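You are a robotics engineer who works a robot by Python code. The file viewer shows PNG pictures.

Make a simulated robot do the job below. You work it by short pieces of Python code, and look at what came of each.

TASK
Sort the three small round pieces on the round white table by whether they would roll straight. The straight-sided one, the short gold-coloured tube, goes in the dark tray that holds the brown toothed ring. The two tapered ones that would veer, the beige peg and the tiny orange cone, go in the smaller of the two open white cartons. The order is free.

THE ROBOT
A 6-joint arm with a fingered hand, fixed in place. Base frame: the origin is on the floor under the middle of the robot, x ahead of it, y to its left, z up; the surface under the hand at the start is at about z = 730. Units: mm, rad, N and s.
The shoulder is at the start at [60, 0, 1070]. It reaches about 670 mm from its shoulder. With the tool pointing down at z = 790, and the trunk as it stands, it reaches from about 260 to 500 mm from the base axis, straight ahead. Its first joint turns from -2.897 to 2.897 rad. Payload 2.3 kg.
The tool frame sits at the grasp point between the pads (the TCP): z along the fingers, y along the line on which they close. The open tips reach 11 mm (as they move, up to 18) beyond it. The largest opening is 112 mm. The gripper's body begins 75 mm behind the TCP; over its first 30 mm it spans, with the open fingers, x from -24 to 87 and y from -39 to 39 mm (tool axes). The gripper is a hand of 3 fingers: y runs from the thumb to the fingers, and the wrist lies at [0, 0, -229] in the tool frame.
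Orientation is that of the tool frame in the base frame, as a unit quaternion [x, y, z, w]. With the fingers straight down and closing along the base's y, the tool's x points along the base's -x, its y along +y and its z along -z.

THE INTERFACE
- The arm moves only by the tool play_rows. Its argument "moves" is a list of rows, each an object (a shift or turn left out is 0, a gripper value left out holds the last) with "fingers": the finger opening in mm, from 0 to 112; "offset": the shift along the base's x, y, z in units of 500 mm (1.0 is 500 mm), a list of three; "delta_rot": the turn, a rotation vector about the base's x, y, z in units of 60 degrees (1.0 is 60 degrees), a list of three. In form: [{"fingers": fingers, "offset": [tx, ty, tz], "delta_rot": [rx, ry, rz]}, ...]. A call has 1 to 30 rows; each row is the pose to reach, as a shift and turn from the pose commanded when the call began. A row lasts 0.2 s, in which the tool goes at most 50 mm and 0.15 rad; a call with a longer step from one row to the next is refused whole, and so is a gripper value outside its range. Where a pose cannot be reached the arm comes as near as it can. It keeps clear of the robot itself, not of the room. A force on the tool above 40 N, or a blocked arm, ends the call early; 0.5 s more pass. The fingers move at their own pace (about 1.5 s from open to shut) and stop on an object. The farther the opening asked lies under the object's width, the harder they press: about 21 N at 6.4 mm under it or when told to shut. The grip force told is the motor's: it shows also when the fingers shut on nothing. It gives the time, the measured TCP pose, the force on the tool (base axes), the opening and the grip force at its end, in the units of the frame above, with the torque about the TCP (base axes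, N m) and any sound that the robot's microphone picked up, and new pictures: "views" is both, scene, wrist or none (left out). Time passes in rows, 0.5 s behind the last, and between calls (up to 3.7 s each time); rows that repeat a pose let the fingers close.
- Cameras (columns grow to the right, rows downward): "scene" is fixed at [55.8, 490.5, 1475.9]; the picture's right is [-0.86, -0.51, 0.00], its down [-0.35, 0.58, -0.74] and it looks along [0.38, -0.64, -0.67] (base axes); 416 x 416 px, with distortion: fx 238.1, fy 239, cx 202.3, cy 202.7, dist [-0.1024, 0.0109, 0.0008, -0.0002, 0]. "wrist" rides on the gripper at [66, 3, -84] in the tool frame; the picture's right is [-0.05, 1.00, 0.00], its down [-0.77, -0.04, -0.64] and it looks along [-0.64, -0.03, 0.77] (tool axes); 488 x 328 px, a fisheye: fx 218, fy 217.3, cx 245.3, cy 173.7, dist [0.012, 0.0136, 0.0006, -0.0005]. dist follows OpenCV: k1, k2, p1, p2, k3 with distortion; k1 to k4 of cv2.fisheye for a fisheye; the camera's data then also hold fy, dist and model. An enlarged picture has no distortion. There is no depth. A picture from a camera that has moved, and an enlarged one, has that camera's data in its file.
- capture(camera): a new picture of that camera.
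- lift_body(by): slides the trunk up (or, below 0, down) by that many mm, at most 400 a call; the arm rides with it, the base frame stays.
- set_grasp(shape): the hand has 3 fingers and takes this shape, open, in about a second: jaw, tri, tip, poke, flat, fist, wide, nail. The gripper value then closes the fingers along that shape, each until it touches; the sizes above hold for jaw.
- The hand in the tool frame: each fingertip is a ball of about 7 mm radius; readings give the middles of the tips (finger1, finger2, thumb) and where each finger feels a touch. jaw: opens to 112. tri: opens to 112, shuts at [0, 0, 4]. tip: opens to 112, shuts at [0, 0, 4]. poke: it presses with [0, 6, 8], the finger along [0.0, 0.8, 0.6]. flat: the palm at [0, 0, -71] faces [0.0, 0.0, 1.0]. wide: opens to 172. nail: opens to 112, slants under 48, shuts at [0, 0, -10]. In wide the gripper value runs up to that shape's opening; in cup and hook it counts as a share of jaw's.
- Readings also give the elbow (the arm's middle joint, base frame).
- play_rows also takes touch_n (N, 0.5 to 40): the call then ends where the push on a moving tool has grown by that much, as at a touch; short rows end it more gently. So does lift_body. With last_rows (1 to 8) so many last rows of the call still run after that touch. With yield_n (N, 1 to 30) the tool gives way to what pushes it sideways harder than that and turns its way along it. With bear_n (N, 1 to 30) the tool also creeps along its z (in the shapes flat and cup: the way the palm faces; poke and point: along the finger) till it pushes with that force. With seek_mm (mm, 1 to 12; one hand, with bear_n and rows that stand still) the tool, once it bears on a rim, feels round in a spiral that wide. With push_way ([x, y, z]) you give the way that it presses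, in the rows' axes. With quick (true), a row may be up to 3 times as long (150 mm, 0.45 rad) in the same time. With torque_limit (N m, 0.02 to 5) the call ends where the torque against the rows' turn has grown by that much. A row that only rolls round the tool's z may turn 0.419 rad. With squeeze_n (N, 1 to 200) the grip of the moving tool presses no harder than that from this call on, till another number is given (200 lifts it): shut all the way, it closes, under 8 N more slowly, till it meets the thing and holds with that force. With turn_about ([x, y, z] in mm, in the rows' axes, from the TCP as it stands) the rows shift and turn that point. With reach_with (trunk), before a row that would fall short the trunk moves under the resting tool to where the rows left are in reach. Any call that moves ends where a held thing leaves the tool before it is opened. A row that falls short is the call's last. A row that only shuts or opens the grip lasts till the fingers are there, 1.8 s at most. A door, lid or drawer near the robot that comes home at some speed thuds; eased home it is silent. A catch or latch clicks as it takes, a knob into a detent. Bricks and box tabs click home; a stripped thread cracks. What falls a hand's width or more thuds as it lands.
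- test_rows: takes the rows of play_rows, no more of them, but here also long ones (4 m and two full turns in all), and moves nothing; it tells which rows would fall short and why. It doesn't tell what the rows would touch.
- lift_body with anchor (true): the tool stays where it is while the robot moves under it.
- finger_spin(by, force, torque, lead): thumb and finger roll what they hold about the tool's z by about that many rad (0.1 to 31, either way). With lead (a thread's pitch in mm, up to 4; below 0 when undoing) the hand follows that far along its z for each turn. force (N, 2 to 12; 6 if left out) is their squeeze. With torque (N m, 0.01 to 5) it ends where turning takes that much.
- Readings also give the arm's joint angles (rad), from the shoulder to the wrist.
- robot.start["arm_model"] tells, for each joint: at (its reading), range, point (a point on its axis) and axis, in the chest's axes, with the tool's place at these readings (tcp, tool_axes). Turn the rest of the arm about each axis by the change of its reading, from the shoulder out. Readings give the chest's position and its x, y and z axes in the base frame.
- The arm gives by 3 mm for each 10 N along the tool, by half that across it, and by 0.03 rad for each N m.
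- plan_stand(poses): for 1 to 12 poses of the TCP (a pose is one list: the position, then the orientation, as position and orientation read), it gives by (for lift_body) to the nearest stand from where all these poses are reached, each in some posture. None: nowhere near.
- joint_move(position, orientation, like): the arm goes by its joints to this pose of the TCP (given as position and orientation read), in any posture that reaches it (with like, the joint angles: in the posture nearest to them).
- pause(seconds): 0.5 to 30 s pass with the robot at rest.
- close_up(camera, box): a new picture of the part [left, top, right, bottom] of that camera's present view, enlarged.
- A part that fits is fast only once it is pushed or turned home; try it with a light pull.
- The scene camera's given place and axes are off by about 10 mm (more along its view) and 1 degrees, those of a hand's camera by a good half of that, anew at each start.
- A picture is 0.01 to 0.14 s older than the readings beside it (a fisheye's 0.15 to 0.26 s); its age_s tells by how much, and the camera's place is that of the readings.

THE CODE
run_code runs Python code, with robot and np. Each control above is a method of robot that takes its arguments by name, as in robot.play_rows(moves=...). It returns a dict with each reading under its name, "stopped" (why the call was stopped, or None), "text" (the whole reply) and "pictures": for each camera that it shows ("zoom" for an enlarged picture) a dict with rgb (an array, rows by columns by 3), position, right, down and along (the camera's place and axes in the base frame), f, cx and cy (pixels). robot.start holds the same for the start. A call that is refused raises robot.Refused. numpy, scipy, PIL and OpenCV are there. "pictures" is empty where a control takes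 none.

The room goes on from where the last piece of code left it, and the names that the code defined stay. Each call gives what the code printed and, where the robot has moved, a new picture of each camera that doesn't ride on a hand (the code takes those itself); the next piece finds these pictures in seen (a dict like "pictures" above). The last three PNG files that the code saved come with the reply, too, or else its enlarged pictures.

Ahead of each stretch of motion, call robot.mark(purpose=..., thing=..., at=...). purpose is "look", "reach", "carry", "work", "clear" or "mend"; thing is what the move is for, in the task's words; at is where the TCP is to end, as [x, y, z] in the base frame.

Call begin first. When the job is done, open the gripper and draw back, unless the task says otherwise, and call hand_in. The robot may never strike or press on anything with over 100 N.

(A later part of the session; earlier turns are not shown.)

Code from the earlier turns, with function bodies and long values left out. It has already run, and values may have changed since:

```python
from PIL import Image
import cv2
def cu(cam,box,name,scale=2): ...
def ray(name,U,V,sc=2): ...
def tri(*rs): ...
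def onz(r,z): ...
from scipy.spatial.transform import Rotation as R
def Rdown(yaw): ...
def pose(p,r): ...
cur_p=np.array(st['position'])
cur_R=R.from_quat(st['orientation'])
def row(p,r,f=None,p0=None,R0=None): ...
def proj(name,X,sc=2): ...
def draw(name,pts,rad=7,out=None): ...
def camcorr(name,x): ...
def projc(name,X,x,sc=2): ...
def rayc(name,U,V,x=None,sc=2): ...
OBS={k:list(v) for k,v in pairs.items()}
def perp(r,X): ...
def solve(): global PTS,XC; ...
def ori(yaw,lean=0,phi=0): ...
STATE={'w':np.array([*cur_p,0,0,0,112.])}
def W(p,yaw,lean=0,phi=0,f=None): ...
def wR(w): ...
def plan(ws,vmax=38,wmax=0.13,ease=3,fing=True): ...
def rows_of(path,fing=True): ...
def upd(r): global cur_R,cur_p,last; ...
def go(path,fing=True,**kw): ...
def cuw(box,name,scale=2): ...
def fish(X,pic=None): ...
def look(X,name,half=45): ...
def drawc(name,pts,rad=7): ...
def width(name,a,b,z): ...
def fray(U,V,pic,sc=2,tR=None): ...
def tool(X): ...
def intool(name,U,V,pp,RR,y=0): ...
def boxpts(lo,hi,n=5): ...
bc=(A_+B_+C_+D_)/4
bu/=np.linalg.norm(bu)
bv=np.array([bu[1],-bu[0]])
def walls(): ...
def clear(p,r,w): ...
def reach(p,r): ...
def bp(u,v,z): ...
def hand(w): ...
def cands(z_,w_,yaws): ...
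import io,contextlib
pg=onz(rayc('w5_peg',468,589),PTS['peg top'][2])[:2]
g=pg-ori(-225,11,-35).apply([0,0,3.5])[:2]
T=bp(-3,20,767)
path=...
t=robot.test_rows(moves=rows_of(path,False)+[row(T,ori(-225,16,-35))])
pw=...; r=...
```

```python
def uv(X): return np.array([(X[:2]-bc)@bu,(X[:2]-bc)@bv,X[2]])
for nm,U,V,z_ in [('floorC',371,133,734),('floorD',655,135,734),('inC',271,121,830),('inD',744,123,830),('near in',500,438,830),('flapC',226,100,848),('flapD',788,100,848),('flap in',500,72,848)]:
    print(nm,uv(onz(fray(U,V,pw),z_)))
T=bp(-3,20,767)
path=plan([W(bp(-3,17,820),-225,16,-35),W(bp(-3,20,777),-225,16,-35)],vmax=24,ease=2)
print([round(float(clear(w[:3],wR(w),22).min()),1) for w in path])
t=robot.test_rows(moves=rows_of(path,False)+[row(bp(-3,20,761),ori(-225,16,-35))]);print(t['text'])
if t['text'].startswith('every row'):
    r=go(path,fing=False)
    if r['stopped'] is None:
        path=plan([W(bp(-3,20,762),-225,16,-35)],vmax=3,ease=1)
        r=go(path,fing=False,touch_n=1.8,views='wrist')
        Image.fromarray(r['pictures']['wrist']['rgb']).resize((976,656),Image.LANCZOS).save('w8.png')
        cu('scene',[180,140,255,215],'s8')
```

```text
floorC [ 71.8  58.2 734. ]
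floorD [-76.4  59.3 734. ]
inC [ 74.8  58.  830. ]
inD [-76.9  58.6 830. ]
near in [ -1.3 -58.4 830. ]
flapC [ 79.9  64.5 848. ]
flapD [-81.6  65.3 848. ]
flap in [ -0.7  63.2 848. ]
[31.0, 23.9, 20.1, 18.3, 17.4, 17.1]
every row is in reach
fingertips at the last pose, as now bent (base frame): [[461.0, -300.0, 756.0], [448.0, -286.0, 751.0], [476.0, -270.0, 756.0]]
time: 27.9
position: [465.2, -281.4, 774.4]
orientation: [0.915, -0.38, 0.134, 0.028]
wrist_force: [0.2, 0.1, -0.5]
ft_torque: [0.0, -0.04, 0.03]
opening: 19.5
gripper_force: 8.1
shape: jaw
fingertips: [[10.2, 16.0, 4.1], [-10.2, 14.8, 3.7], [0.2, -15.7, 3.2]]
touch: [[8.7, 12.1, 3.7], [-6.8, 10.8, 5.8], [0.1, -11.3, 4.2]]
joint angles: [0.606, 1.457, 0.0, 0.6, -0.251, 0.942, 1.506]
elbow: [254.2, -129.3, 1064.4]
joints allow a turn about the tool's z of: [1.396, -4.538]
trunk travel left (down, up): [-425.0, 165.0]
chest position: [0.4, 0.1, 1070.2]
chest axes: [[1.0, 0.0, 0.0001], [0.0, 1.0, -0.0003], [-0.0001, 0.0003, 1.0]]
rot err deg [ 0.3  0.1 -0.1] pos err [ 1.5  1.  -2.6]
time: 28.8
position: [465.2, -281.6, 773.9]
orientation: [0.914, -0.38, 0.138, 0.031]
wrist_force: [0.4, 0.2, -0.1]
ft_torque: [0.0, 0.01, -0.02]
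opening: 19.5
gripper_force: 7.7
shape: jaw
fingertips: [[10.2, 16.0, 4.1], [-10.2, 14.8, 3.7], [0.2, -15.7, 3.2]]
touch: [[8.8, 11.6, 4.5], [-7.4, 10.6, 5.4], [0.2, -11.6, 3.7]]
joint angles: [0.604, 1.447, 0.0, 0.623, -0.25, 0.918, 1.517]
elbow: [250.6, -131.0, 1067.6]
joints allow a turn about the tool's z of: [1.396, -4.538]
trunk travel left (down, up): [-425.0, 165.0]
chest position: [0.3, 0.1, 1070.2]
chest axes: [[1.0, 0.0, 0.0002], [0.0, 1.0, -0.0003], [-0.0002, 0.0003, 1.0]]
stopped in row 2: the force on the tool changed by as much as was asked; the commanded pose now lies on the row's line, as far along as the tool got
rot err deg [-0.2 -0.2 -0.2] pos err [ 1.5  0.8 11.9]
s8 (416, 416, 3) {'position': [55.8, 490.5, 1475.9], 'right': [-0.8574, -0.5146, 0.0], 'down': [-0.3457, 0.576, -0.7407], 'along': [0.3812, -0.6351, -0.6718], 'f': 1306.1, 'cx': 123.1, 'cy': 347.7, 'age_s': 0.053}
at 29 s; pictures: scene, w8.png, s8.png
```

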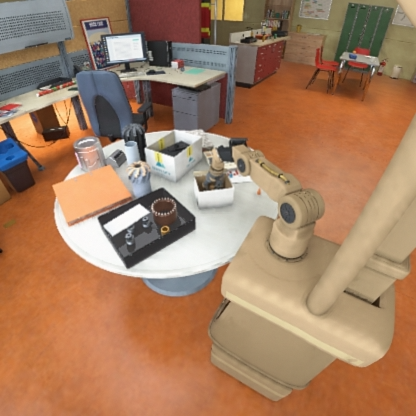

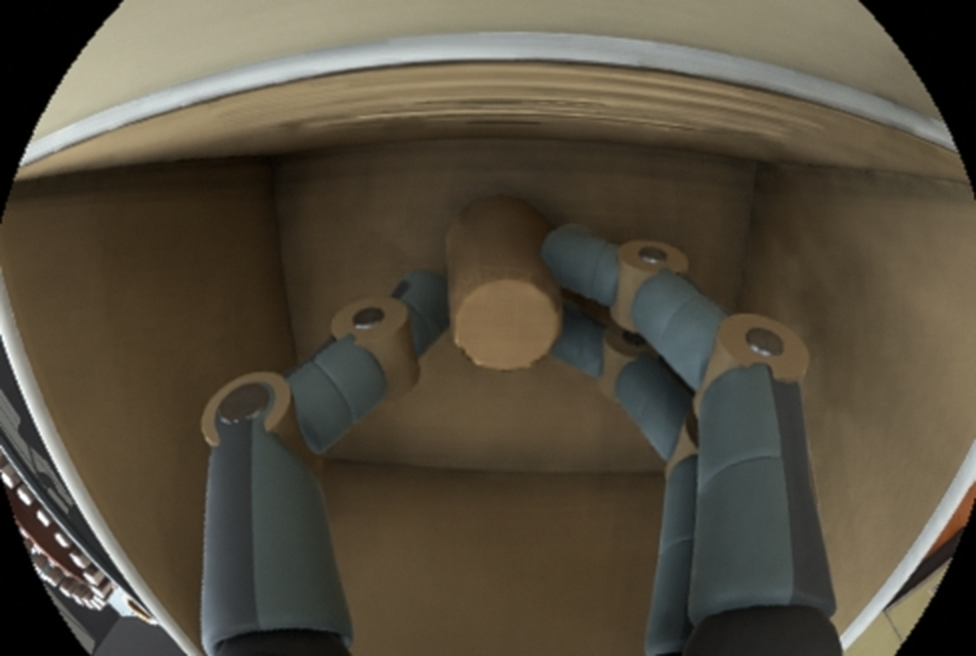

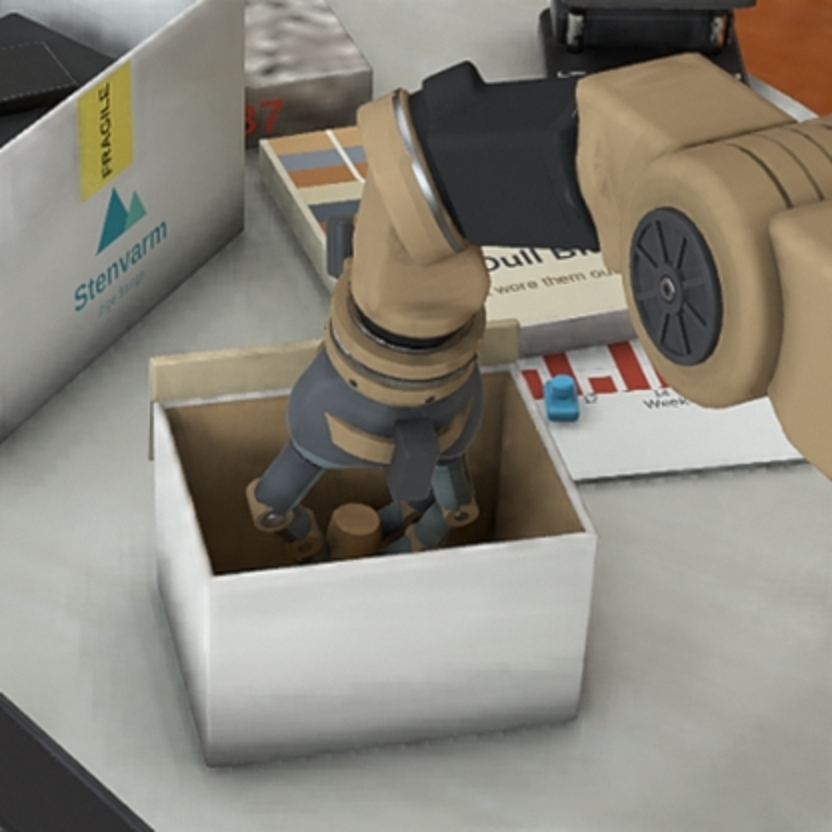

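```python
pw7=pw; R7=R.from_quat([0.915,-0.38,0.135,0.029])
pw8=r['pictures']['wrist']
def enh(pic,name):
    a=pic['rgb'].astype(float); a=np.clip((a/255)**0.6*300-40,0,255).astype(np.uint8)
    Image.fromarray(a).resize((976,656),Image.LANCZOS).save(name)
enh(pw7,'e7.png');enh(pw8,'e8.png')
for a,b in [((371,133),(274,157)),((655,135),(757,161))]:
    x,e=tri(fray(*a,pw7,tR=R7),fray(*b,pw8));print(uv(x),e)
for z_ in (733,736,740): print(z_,uv(onz(fray(274,157,pw8),z_)),uv(onz(fray(757,161,pw8),z_)),uv(onz(fray(520,472,pw8),z_)))
x,e=tri(fray(507,324,pw8),rayc('s8',355,519));print('peg top',x,e,uv(x))
cuw([205,80,305,195],'w8_peg')
```

```text
[ 68.6  57.  743.3] [0.4, 0.4]
[-74.3  58.4 740.6] [0.3, 0.3]
733 [ 74.6  57.2 733. ] [-78.7  58.6 733. ] [ -7.  -59.9 733. ]
736 [ 72.8  57.  736. ] [-76.9  58.4 736. ] [ -6.9 -57.4 736. ]
740 [ 70.5  56.8 740. ] [-74.6  58.1 740. ] [ -6.8 -54.  740. ]
peg top [ 466.2 -281.4  786.8] [1.2, 1.2] [ -0.5  20.9 786.8]
w8_peg (488, 488, 3) {'position': [489.6, -315.0, 871.0], 'right': [-0.7346, -0.676, -0.0581], 'down': [-0.6377, 0.6586, 0.3994], 'along': [-0.2318, 0.3305, -0.9149], 'f': 853.3, 'cx': 201.1, 'cy': 401.8, 'age_s': 0.158}
at 29 s; pictures: e7.png, e8.png, w8_peg.png
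```

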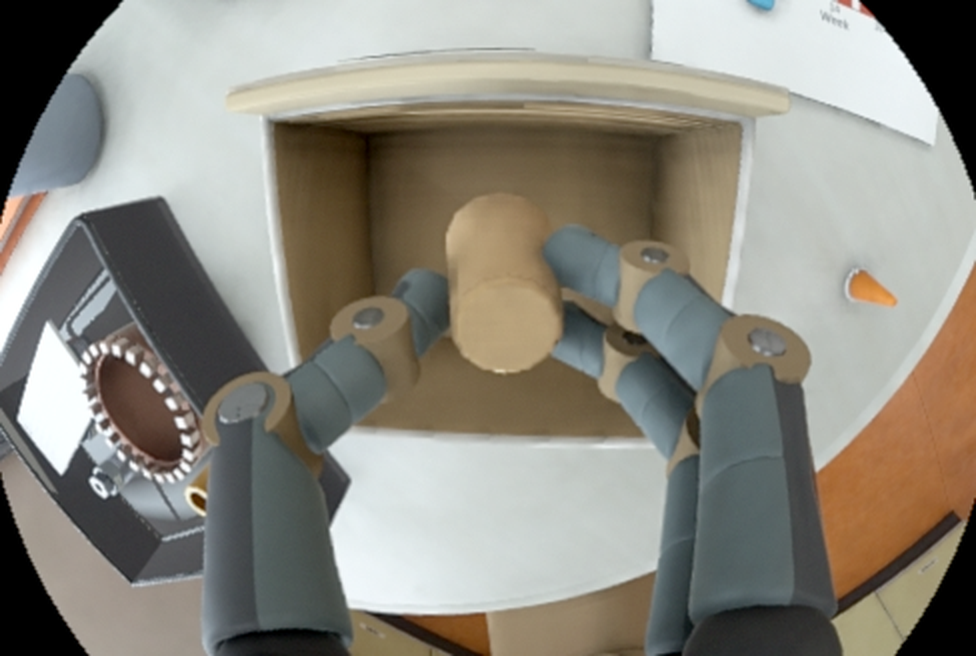

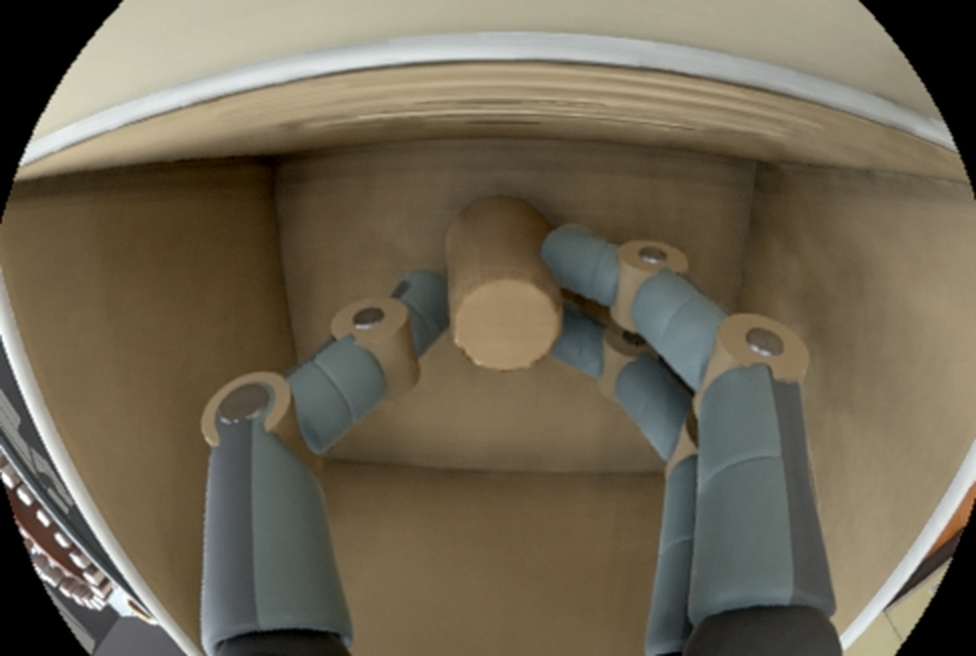

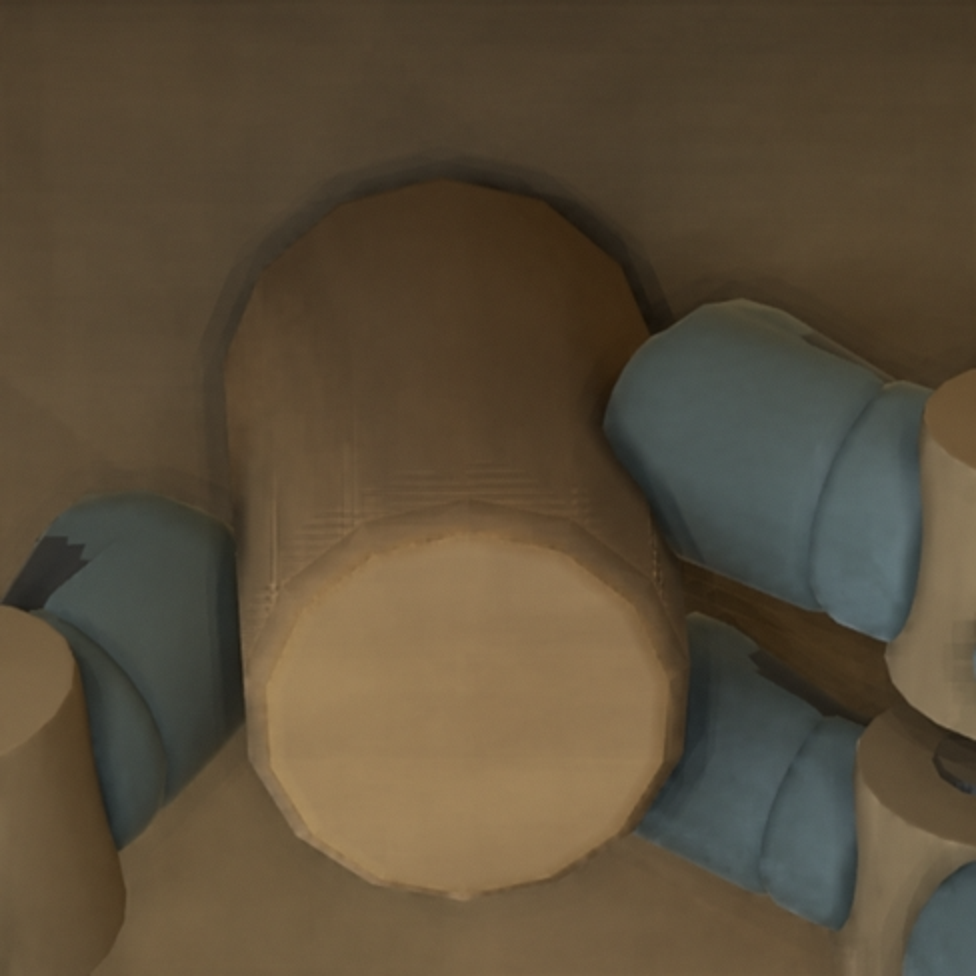

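```python
STATE['w'][6]=36
robot.mark(purpose='clear',thing='beige peg',at=bp(-3,6,865).tolist())
r=robot.play_rows(moves=[{'fingers':36}]);upd(r);print(r['text'])
cn=PTS['cone tip'][:2]
Rc=ori(-228,10,-52)
g=cn-Rc.apply([0,2.0,3.5])[:2]
path=plan([W(bp(-3,17,815),-225,16,-35),W(bp(-8,8,862),-225,15,-36),W((385,-330,878),-226,12.5,-43),W((300,-392,850),-227.5,10.5,-50),W((*g,798),-228,10,-52)],vmax=36)
print(len(path));print(path[:,:3])
print([round(float(clear(w[:3],wR(w),36).min()),1) for w in path])
t=robot.test_rows(moves=rows_of(path,False)+[row((*g,749),Rc)]);print(t['text'])
if t['text'].startswith('every row') and r['opening']>32:
    robot.mark(purpose='reach',thing='tiny orange cone',at=[float(g[0]),float(g[1]),798])
    r=go(path,fing=False,views='wrist')
    Image.fromarray(r['pictures']['wrist']['rgb']).resize((976,656),Image.LANCZOS).save('w9.png')
    cu('scene',[185,150,285,250],'s9')
    look(PTS['cone tip']-[0,0,15],'w9_cone',40)
    print(projc('w9_cone',PTS['cone tip'],XC),projc('w9_cone',PTS['cone base'],XC))
```

```text
time: 30.0
position: [465.4, -281.8, 774.0]
orientation: [0.914, -0.38, 0.138, 0.031]
wrist_force: [1.0, 0.1, -0.1]
mean force: [0.13, -0.17, 0.15]
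ft_torque: [0.04, 0.03, -0.01]
opening: 36.3
gripper_force: 0.0
shape: jaw
fingertips: [[10.4, 23.0, 4.6], [-11.1, 24.2, 4.4], [-0.2, -25.8, 3.2]]
joint angles: [0.604, 1.447, 0.0, 0.623, -0.25, 0.916, 1.517]
elbow: [250.6, -131.0, 1067.6]
joints allow a turn about the tool's z of: [1.396, -4.538]
trunk travel left (down, up): [-425.0, 165.0]
chest position: [0.3, 0.1, 1070.2]
chest axes: [[1.0, 0.0, 0.0001], [0.0, 1.0, -0.0003], [-0.0001, 0.0003, 1.0]]
13
[[ 464.8 -281.5  785. ]
 [ 462.6 -280.5  807. ]
 [ 458.3 -278.4  839.8]
 [ 444.4 -280.3  867. ]
 [ 419.4 -300.7  874.5]
 [ 394.5 -322.4  877.7]
 [ 368.3 -342.6  876.7]
 [ 342.  -361.8  870.7]
 [ 316.4 -380.2  860.5]
 [ 293.9 -396.4  842.9]
 [ 283.7 -403.7  821.5]
 [ 279.  -407.1  805.9]
 [ 277.  -408.4  798. ]]
[16.6, 18.6, 23.9, 35.5, 27.7, 38.0, 34.2, 46.6, 67.6, 81.1, 83.3, 85.7, 87.4]
every row is in reach
fingertips at the last pose, as now bent (base frame): [[265.0, -432.0, 745.0], [252.0, -417.0, 743.0], [296.0, -391.0, 745.0]]
time: 33.2
position: [274.3, -406.4, 797.3]
orientation: [0.912, -0.402, 0.077, 0.042]
wrist_force: [-1.1, 0.7, -0.8]
ft_torque: [-0.02, 0.0, -0.01]
opening: 36.7
gripper_force: 0.0
shape: jaw
fingertips: [[10.4, 23.0, 4.6], [-10.2, 25.0, 4.0], [-0.2, -25.8, 3.2]]
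joint angles: [1.1, 1.26, 0.0, 0.883, -0.215, 0.963, 1.021]
elbow: [162.6, -202.4, 1109.8]
joints allow a turn about the tool's z of: [1.92, -4.014]
trunk travel left (down, up): [-425.0, 165.0]
chest position: [-0.9, -0.8, 1069.9]
chest axes: [[1.0, 0.0, 0.0006], [0.0, 1.0, 0.0001], [-0.0006, -0.0001, 1.0]]
rot err deg [-0.1  0.1  0.4] pos err [-2.7  2.  -0.7]
s9 (416, 416, 3) {'position': [55.8, 490.5, 1475.9], 'right': [-0.8574, -0.5146, 0.0], 'down': [-0.3457, 0.576, -0.7407], 'along': [0.3812, -0.6351, -0.6718], 'f': 974.7, 'cx': 71.3, 'cy': 219.4, 'age_s': 0.105}
w9_cone (488, 488, 3) {'position': [307.5, -444.7, 890.5], 'right': [-0.7711, -0.6368, 0.0078], 'down': [-0.5517, 0.6741, 0.4912], 'along': [-0.3179, 0.3744, -0.871], 'f': 1204.1, 'cx': 209.1, 'cy': 580.8, 'age_s': 0.176}
(array([498.6, 603.5]), np.float64(116.30914760111857)) (array([468.1, 432.9]), np.float64(148.128184370755))
at 33 s; pictures: scene, w9.png, s9.png, w9_cone.png
```

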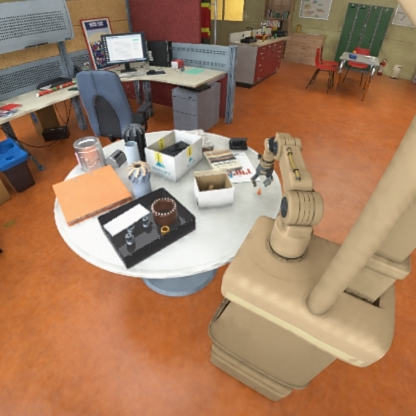

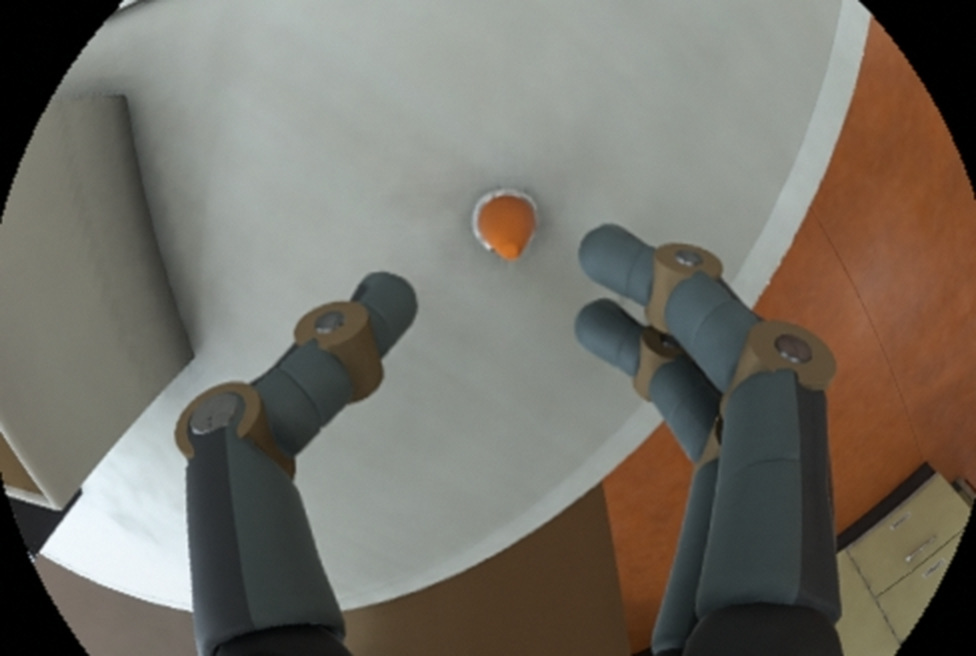

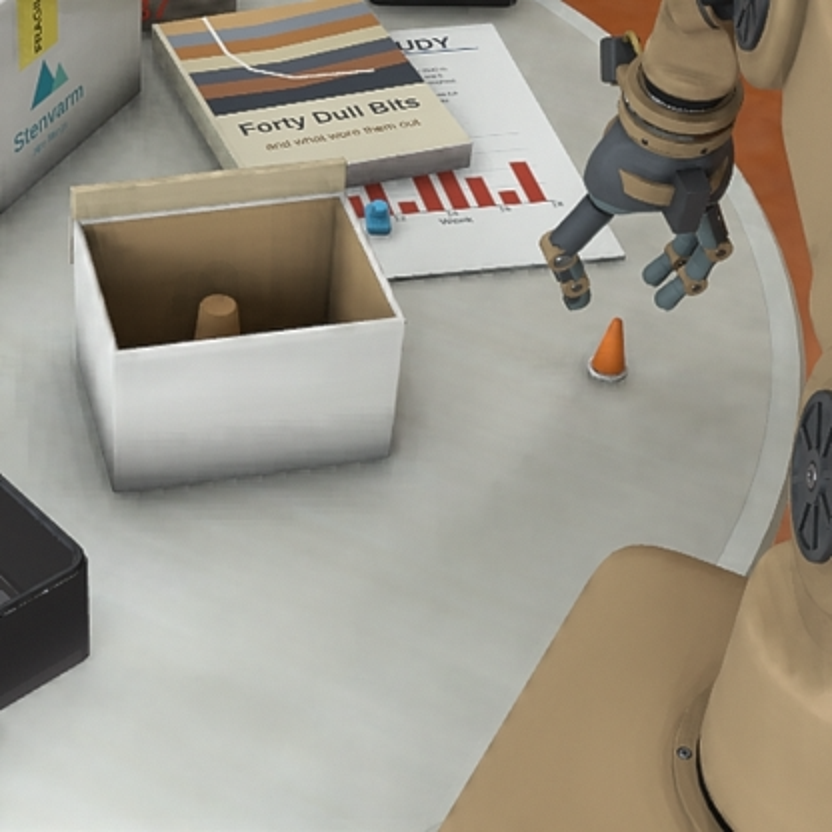

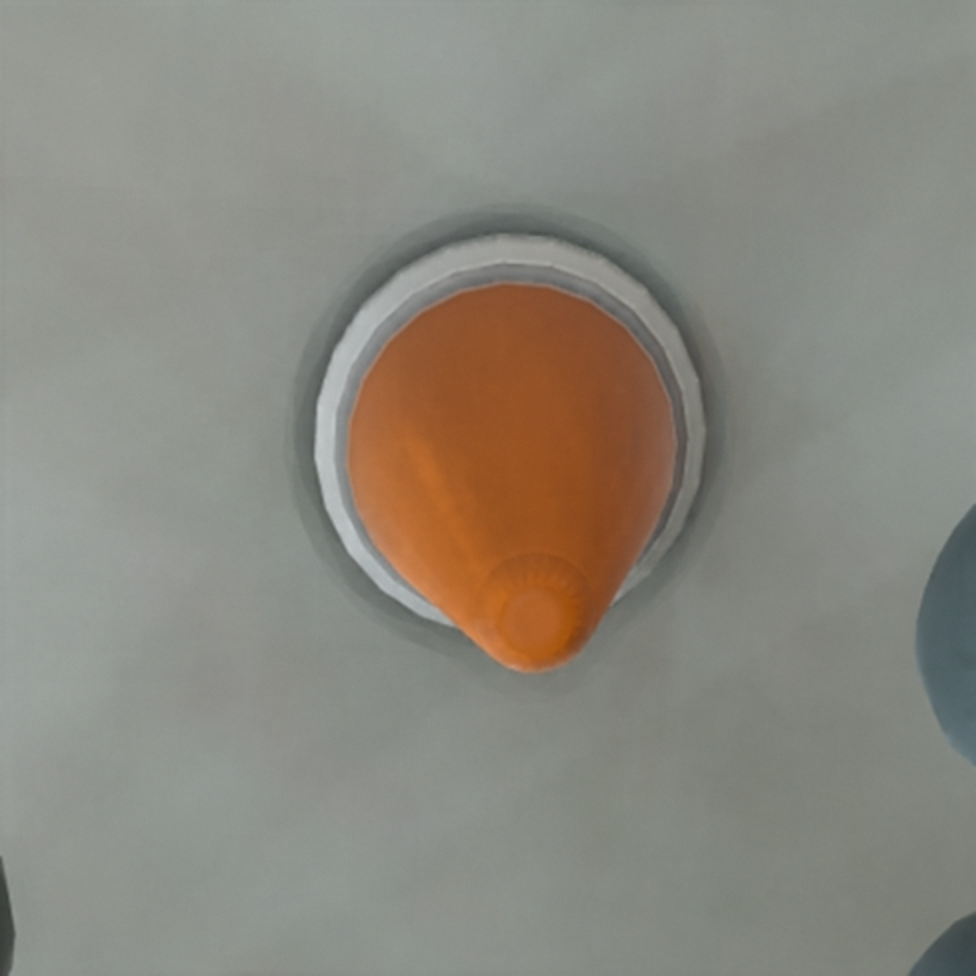

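```python
a=onz(rayc('w9_cone',535,620),769.7);b=onz(rayc('w9_cone',511,436),733);print(a,b,tri(rayc('w9_cone',535,620),rayc('s9',618,319)))
cn=(a+b)[:2]/2
g=cn-Rc.apply([0,2.0,3.5])[:2]
path=plan([W((*g,772),-228,10,-52,f=32),W((*g,749.5),-228,10,-52,f=28)],vmax=18,ease=2)
robot.mark(purpose='reach',thing='tiny orange cone',at=[float(g[0]),float(g[1]),749.5])
r=go(path)
look(np.r_[cn,748],'w10_cone',60)
cu('scene',[240,165,280,205],'s10')
print('cone axis in tool',tool(np.r_[cn,745.5]))
drawc('w10_cone',[np.r_[cn,769.7],np.r_[cn,733]],1)
```

```text
[ 274.1 -410.7  769.7] [ 274.1 -411.3  733. ] (array([ 275.2, -410.5,  770.4]), [1.1, 1.1])
time: 34.6
position: [276.8, -411.9, 748.3]
orientation: [0.91, -0.405, 0.076, 0.042]
wrist_force: [0.4, -0.4, 0.0]
ft_torque: [-0.01, 0.01, 0.01]
opening: 27.1
gripper_force: 0.0
shape: jaw
fingertips: [[9.3, 20.6, 4.3], [-9.5, 21.2, 4.8], [1.2, -21.3, 3.3]]
joint angles: [1.1, 1.482, 0.0, 0.646, -0.223, 0.983, 1.026]
elbow: [166.7, -204.4, 1062.0]
joints allow a turn about the tool's z of: [1.92, -4.014]
trunk travel left (down, up): [-425.0, 165.0]
chest position: [-0.9, -0.8, 1069.9]
chest axes: [[1.0, 0.0, 0.0006], [0.0, 1.0, 0.0002], [-0.0006, -0.0002, 1.0]]
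rot err deg [-0.1  0.2  0. ] pos err [ 1.6 -2.7 -1.2]
w10_cone (488, 488, 3) {'position': [310.4, -449.9, 841.6], 'right': [-0.7746, -0.6323, 0.0073], 'down': [-0.5479, 0.6767, 0.4918], 'along': [-0.3159, 0.377, -0.8707], 'f': 824.3, 'cx': 193.9, 'cy': 323.4, 'age_s': 0.175}
s10 (416, 416, 3) {'position': [55.8, 490.5, 1475.9], 'right': [-0.8574, -0.5146, 0.0], 'down': [-0.3457, 0.576, -0.7407], 'along': [0.3812, -0.6351, -0.6718], 'f': 2416.3, 'cx': -383.4, 'cy': 389.3, 'age_s': 0.103}
cone axis in tool [-2.9  1.4  2.4]
w10_cone 505 703 21
w10_cone 467 413 15
at 35 s; pictures: scene, w10_cone.png, s10.png, w10_cone_d.png
```

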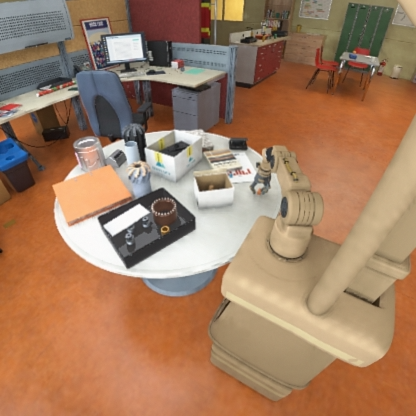

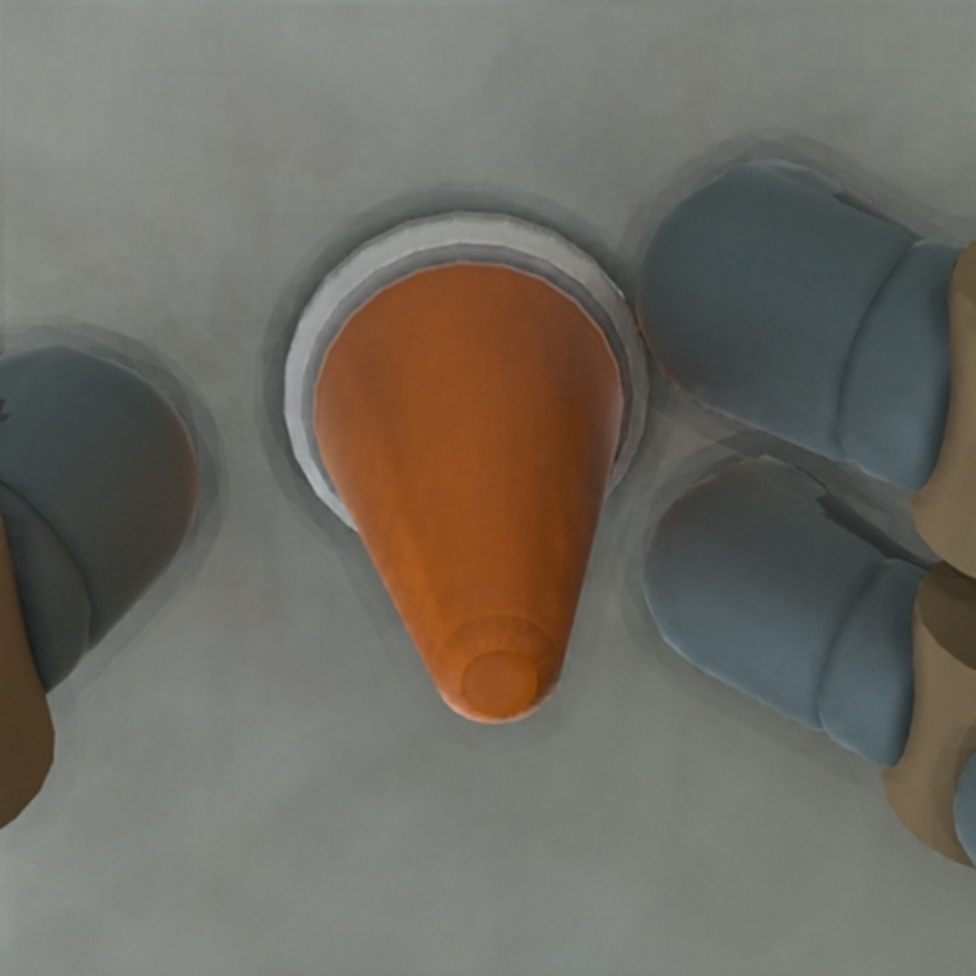

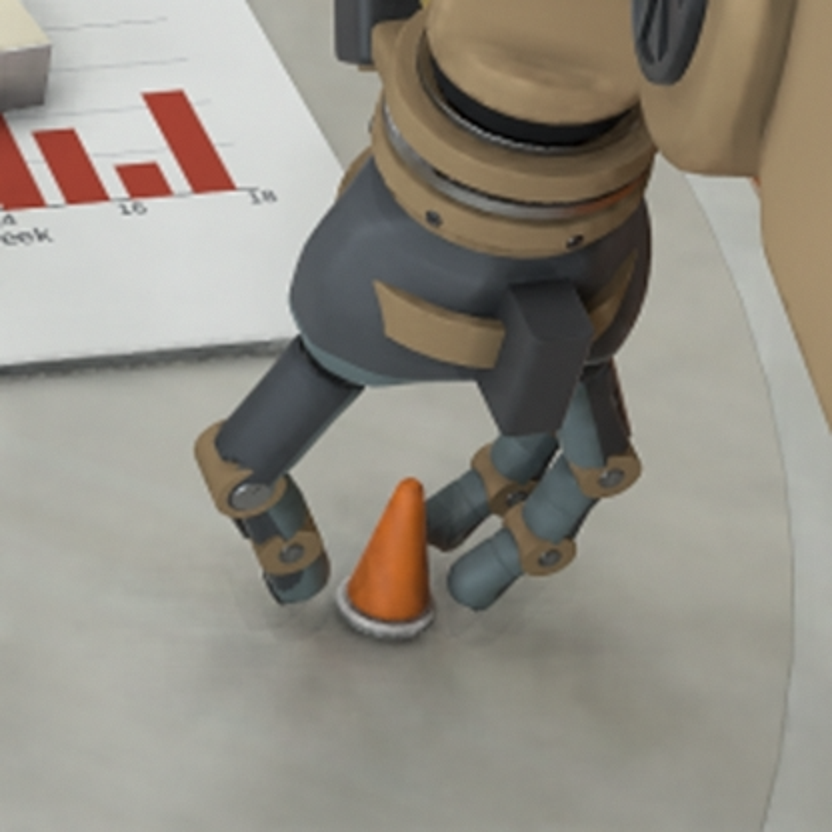

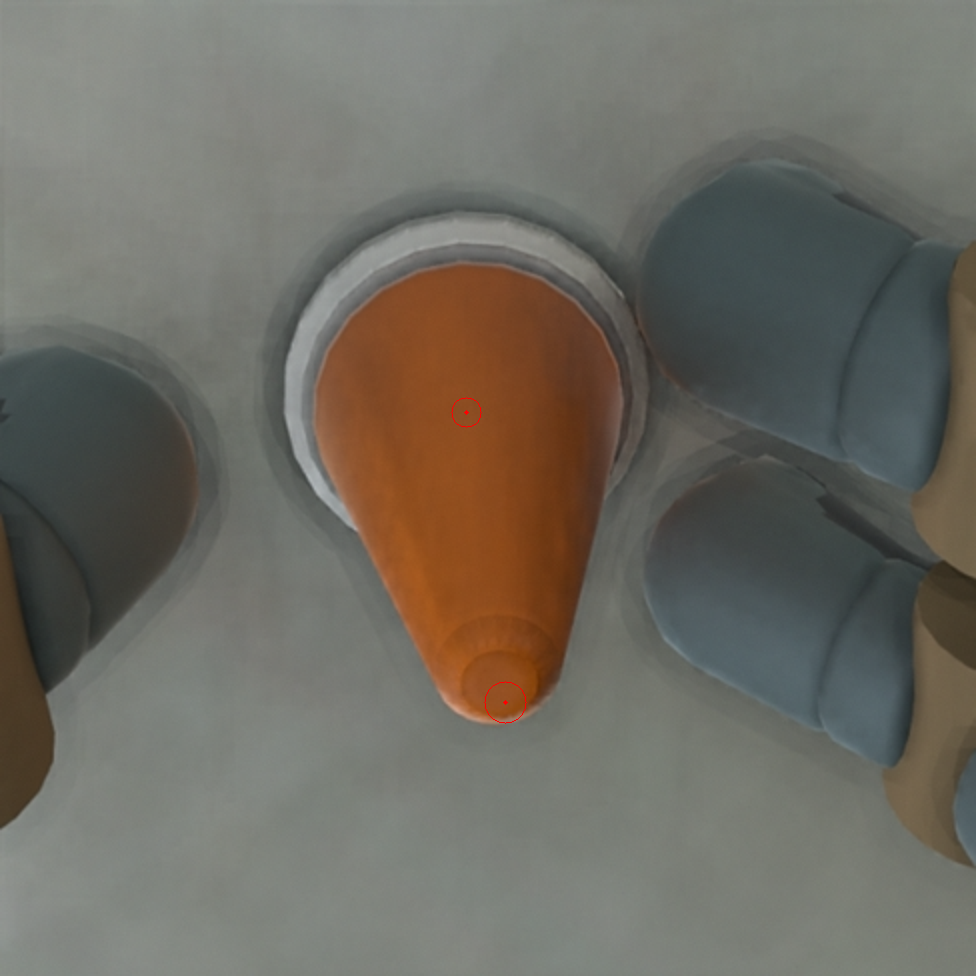

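```python
d=cur_R.apply([-2.3,-0.3,0]);d[2]=1.8
mv=[{'offset':(d/500).tolist(),'fingers':22},{'offset':(d/500).tolist(),'fingers':0}]
robot.mark(purpose='reach',thing='tiny orange cone',at=(cur_p+d).tolist())
r=robot.play_rows(moves=mv,squeeze_n=5);upd(r);print(r['text'])
look(np.r_[cn,748],'w11_cone',60)
cu('scene',[240,165,280,205],'s11')
```

```text
time: 36.1
position: [276.5, -408.3, 750.4]
orientation: [0.91, -0.405, 0.076, 0.042]
wrist_force: [-0.1, 0.7, -0.2]
ft_torque: [0.04, -0.01, 0.05]
opening: 7.7
gripper_force: 5.0
shape: jaw
fingertips: [[10.2, 11.0, 3.4], [-9.8, 11.1, 3.8], [-0.3, -11.2, 3.1]]
touch: [[6.5, 7.7, 4.3], [-6.0, 7.8, 8.1], [-1.0, -5.6, 4.4]]
joint angles: [1.1, 1.447, 0.0, 0.716, -0.209, 0.942, 1.037]
elbow: [165.3, -210.0, 1068.9]
joints allow a turn about the tool's z of: [1.92, -4.014]
trunk travel left (down, up): [-425.0, 165.0]
chest position: [-0.9, -0.8, 1069.9]
chest axes: [[1.0, 0.0, 0.0006], [0.0, 1.0, 0.0002], [-0.0006, -0.0002, 1.0]]
w11_cone (488, 488, 3) {'position': [308.8, -447.1, 844.4], 'right': [-0.7755, -0.6312, 0.008], 'down': [-0.5468, 0.6781, 0.4911], 'along': [-0.3154, 0.3764, -0.8711], 'f': 814.7, 'cx': 189.6, 'cy': 361.0, 'age_s': 0.173}
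s11 (416, 416, 3) {'position': [55.8, 490.5, 1475.9], 'right': [-0.8574, -0.5146, 0.0], 'down': [-0.3457, 0.576, -0.7407], 'along': [0.3812, -0.6351, -0.6718], 'f': 2416.3, 'cx': -383.4, 'cy': 389.3, 'age_s': 0.068}
at 36 s; pictures: scene, w11_cone.png, s11.png
```

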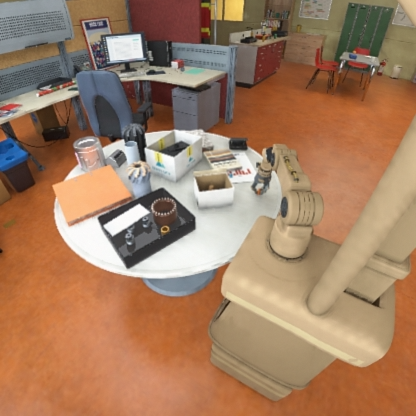

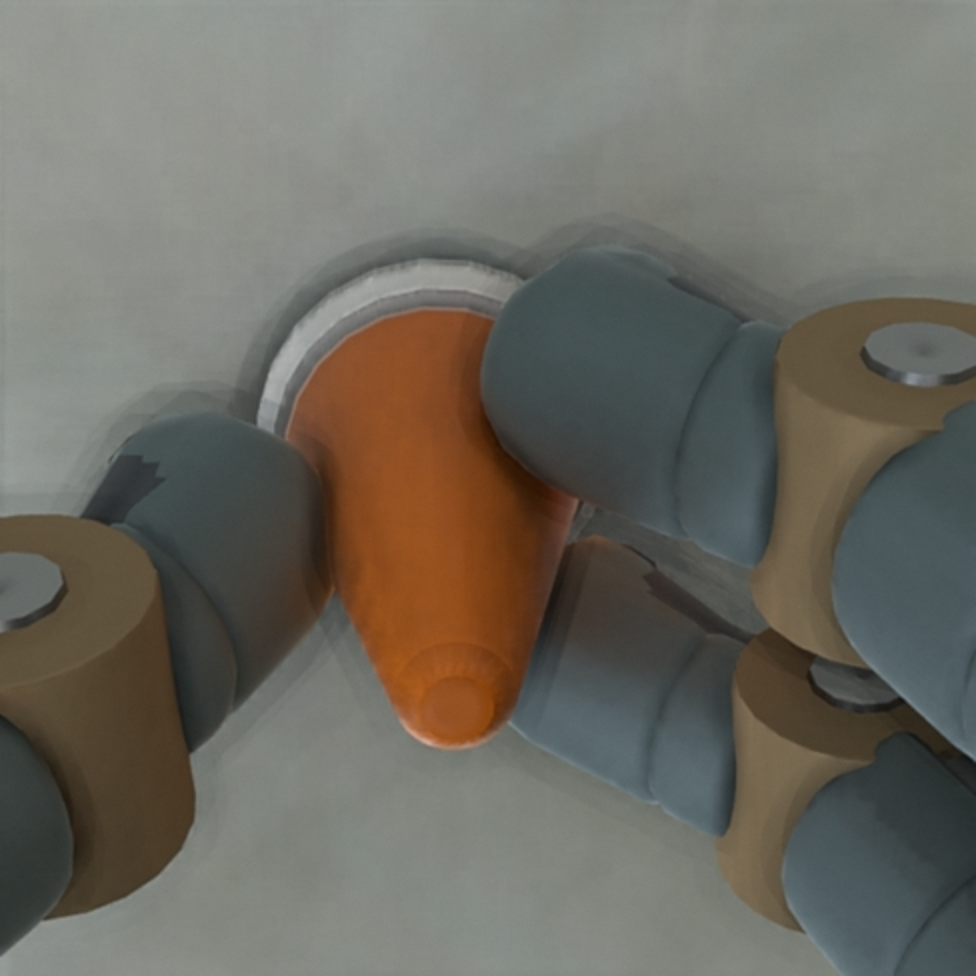

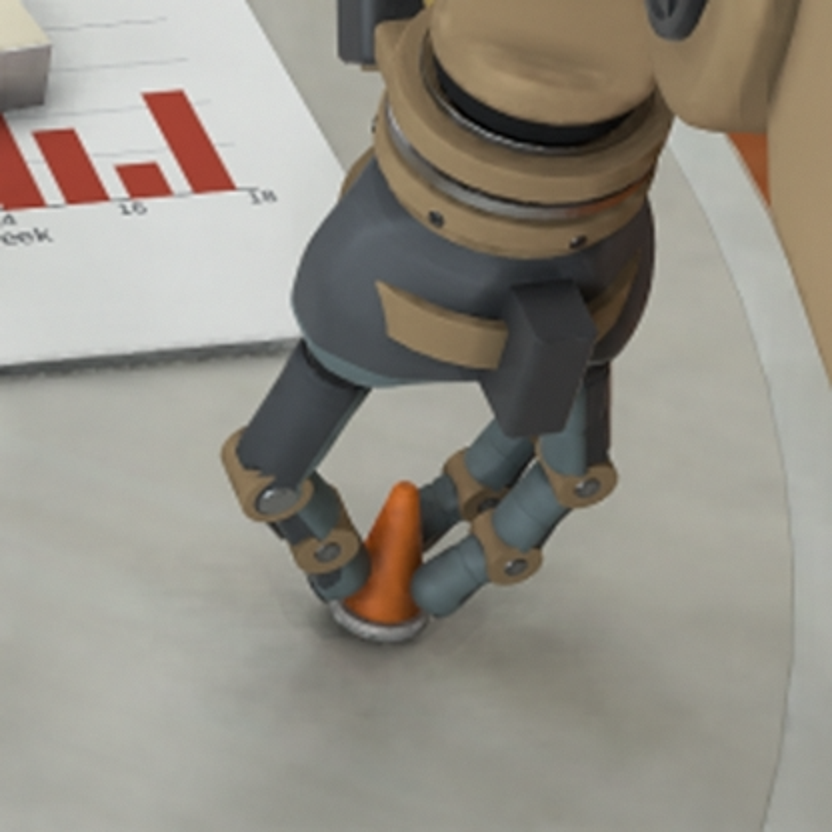

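```python
T=bp(10,-16,758);Rt=ori(-228,9,-34);print(T,reach(T,Rt),clear(T,Rt,22))
path=plan([W((279,-405,790),-228,10,-52),W((315,-362,855),-228,10,-47),W((395,-296,876),-228,9.5,-39),W(bp(10,-17,852),-228,9,-34)],vmax=32)
print(len(path));print(np.array([uv(w[:3]) for w in path]))
print([round(float(clear(w[:3],wR(w),8).min()),1) for w in path])
t=robot.test_rows(moves=rows_of(path,False)+[row(T,Rt)]);print(t['text'])
if t['text'].startswith('every row'):
    robot.mark(purpose='carry',thing='tiny orange cone',at=T.tolist())
    r=go(path,fing=False,views='wrist')
    pw=r['pictures']['wrist'];enh(pw,'w12.png')
    cu('scene',[180,140,255,215],'s12')
```

```text
[ 449. -247.  758.] 433.00213030016124 [ 6.3 15.9 37.2 13.1  8.4]
13
[[-225.9  -12.9  760.3]
 [-223.8  -13.3  780. ]
 [-215.2  -14.9  808.3]
 [-197.6  -17.7  832. ]
 [-174.8  -20.5  850.8]
 [-147.3  -21.4  861.9]
 [-118.6  -19.6  869.5]
 [ -89.3  -17.4  874.3]
 [ -59.7  -16.1  875.9]
 [ -30.5  -16.   870.5]
 [  -9.8  -16.4  862.3]
 [   3.5  -16.8  855.6]
 [  10.   -17.   852. ]]
[99.9, 97.8, 90.3, 80.3, 71.3, 54.2, 36.0, 30.6, 30.3, 37.7, 31.9, 27.8, 25.9]
every row is in reach
fingertips at the last pose, as now bent (base frame): [[447.0, -263.0, 756.0], [434.0, -248.0, 753.0], [457.0, -240.0, 756.0]]
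time: 39.1
position: [446.8, -248.9, 853.5]
orientation: [0.909, -0.408, 0.079, 0.017]
wrist_force: [-0.2, -1.4, -0.6]
ft_torque: [-0.02, -0.02, 0.01]
opening: 7.8
gripper_force: 4.9
shape: jaw
fingertips: [[10.1, 9.1, 3.6], [-10.1, 9.6, 4.5], [1.1, -9.4, 3.8]]
touch: [[5.0, 7.9, 4.0], [-6.7, 6.7, 6.1], [-0.5, -4.9, 4.0]]
joint angles: [0.567, 1.126, 0.0, 0.885, -0.321, 1.14, 1.541]
elbow: [245.6, -119.2, 1140.8]
joints allow a turn about the tool's z of: [1.396, -4.538]
trunk travel left (down, up): [-425.0, 165.0]
chest position: [0.0, 0.1, 1070.3]
chest axes: [[1.0, 0.0, 0.0001], [0.0, 1.0, -0.0004], [-0.0001, 0.0004, 1.0]]
rot err deg [-0.4 -0.  -0.4] pos err [-1.6 -2.6  1.5]
s12 (416, 416, 3) {'position': [55.8, 490.5, 1475.9], 'right': [-0.8574, -0.5146, 0.0], 'down': [-0.3457, 0.576, -0.7407], 'along': [0.3812, -0.6351, -0.6718], 'f': 1306.1, 'cx': 123.1, 'cy': 347.7, 'age_s': 0.114}
at 39 s; pictures: scene, w12.png, s12.png
```

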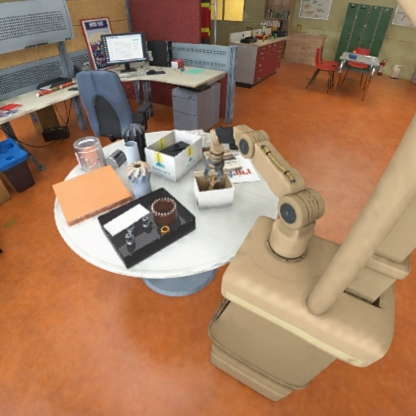

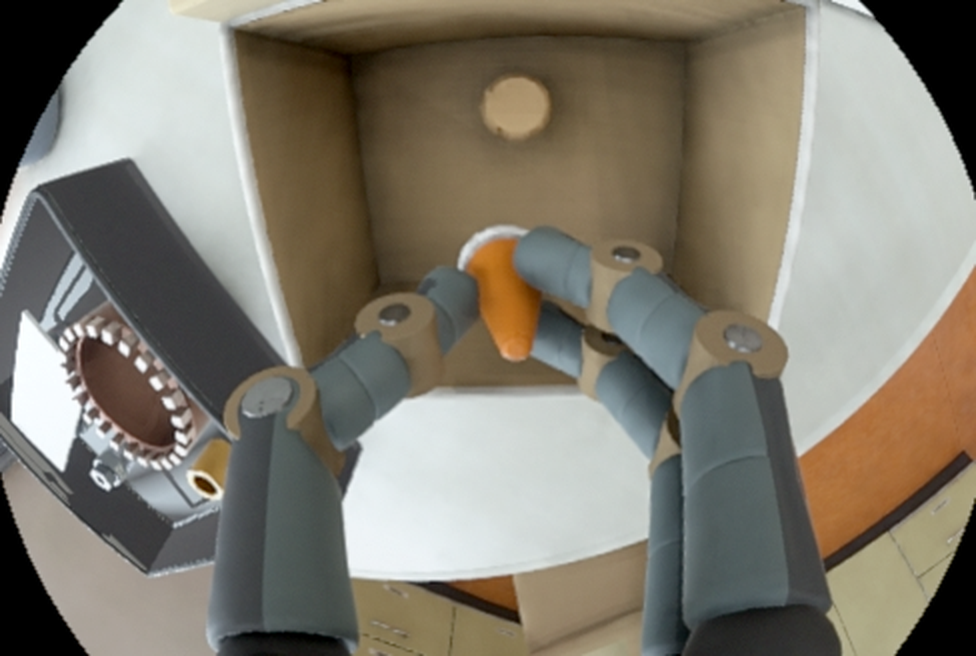

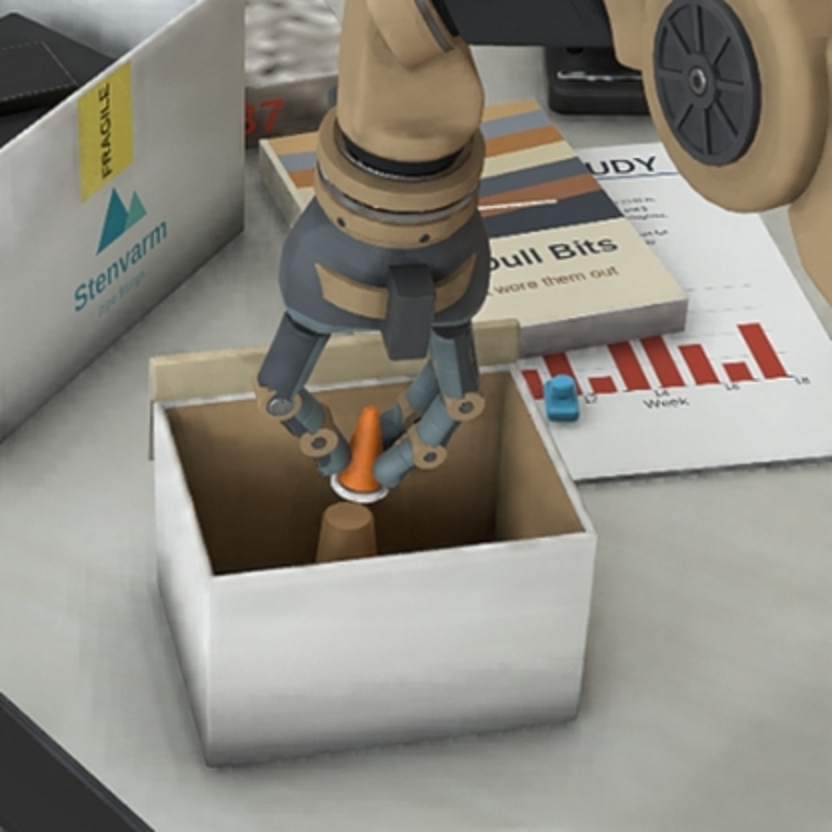

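```python
x,e=tri(fray(517,106,pw),rayc('s12',349,517));print('peg top',uv(x),e);pegtop=x
print('near rim inner',uv(onz(fray(500,388,pw),830)),'inC',uv(onz(fray(234,31,pw),830)),'inD',uv(onz(fray(807,8,pw),830)))
x,e=tri(fray(515,350,pw),rayc('s12',370,407));print('cone tip in tool',tool(x),x-cur_p,e)
def pegclear(p,r,w):
    H=hand(w);X=r.apply(H[:,:3])+p;dd=np.linalg.norm(X[:,:2]-pegtop[:2],axis=1);f=np.clip((X[:,2]-738)/49,0,1)
    return (np.hypot(np.maximum(0,dd-(15.6-5*f)),np.maximum(0,X[:,2]-787))-H[:,3]).min()
res=[]
for u in (5,10,15,20):
    for v in (-12,-15,-18,-21):
        for lean in (6,7,8,9):
            p=bp(u,v,759);r_=ori(-228,lean,-34)
            if reach(p,r_)<439: res.append((round(min(clear(p,r_,22).min(),pegclear(p,r_,22)),1),u,v,lean,clear(p,r_,22),round(pegclear(p,r_,22),1),round(reach(p,r_))))
res.sort(key=lambda t:-t[0])
for q in res[:8]:print(q)
```

```text
peg top [  2.4  26.4 784.1] [0.3, 0.3]
near rim inner [ 11.1 -55.1 830. ] inC [ 74.7  57.2 830. ] inD [-73.8  58.7 830. ]
cone tip in tool [  2.6   0.9 -18.5] [-1.3 -0.8 18.6] [0.2, 0.2]
(np.float64(7.5), 5, -15, 9, array([ 7.5, 16.1, 32.2, 18.1,  8.2]), np.float64(11.7), 432)
(np.float64(7.5), 10, -15, 9, array([ 7.5, 16.1, 37.2, 13.1,  8.2]), np.float64(9.8), 434)
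(np.float64(7.5), 15, -15, 9, array([ 7.5, 16.1, 42.2,  8.1,  8.2]), np.float64(8.6), 435)
(np.float64(6.7), 5, -18, 7, array([ 6.9, 14.6, 32.5, 17.8,  6.7]), np.float64(14.5), 437)
(np.float64(6.7), 10, -18, 7, array([ 6.9, 14.6, 37.5, 12.8,  6.7]), np.float64(12.8), 438)
(np.float64(6.3), 5, -12, 9, array([10. , 14.4, 32.2, 18.1,  6.3]), np.float64(9.1), 435)
(np.float64(6.3), 5, -15, 8, array([ 8.7, 14.4, 32.3, 17.9,  6.3]), np.float64(11.8), 436)
(np.float64(6.3), 10, -12, 9, array([10. , 14.4, 37.2, 13.1,  6.3]), np.float64(7.0), 437)
at 39 s; pictures: none, as the robot has not moved
```

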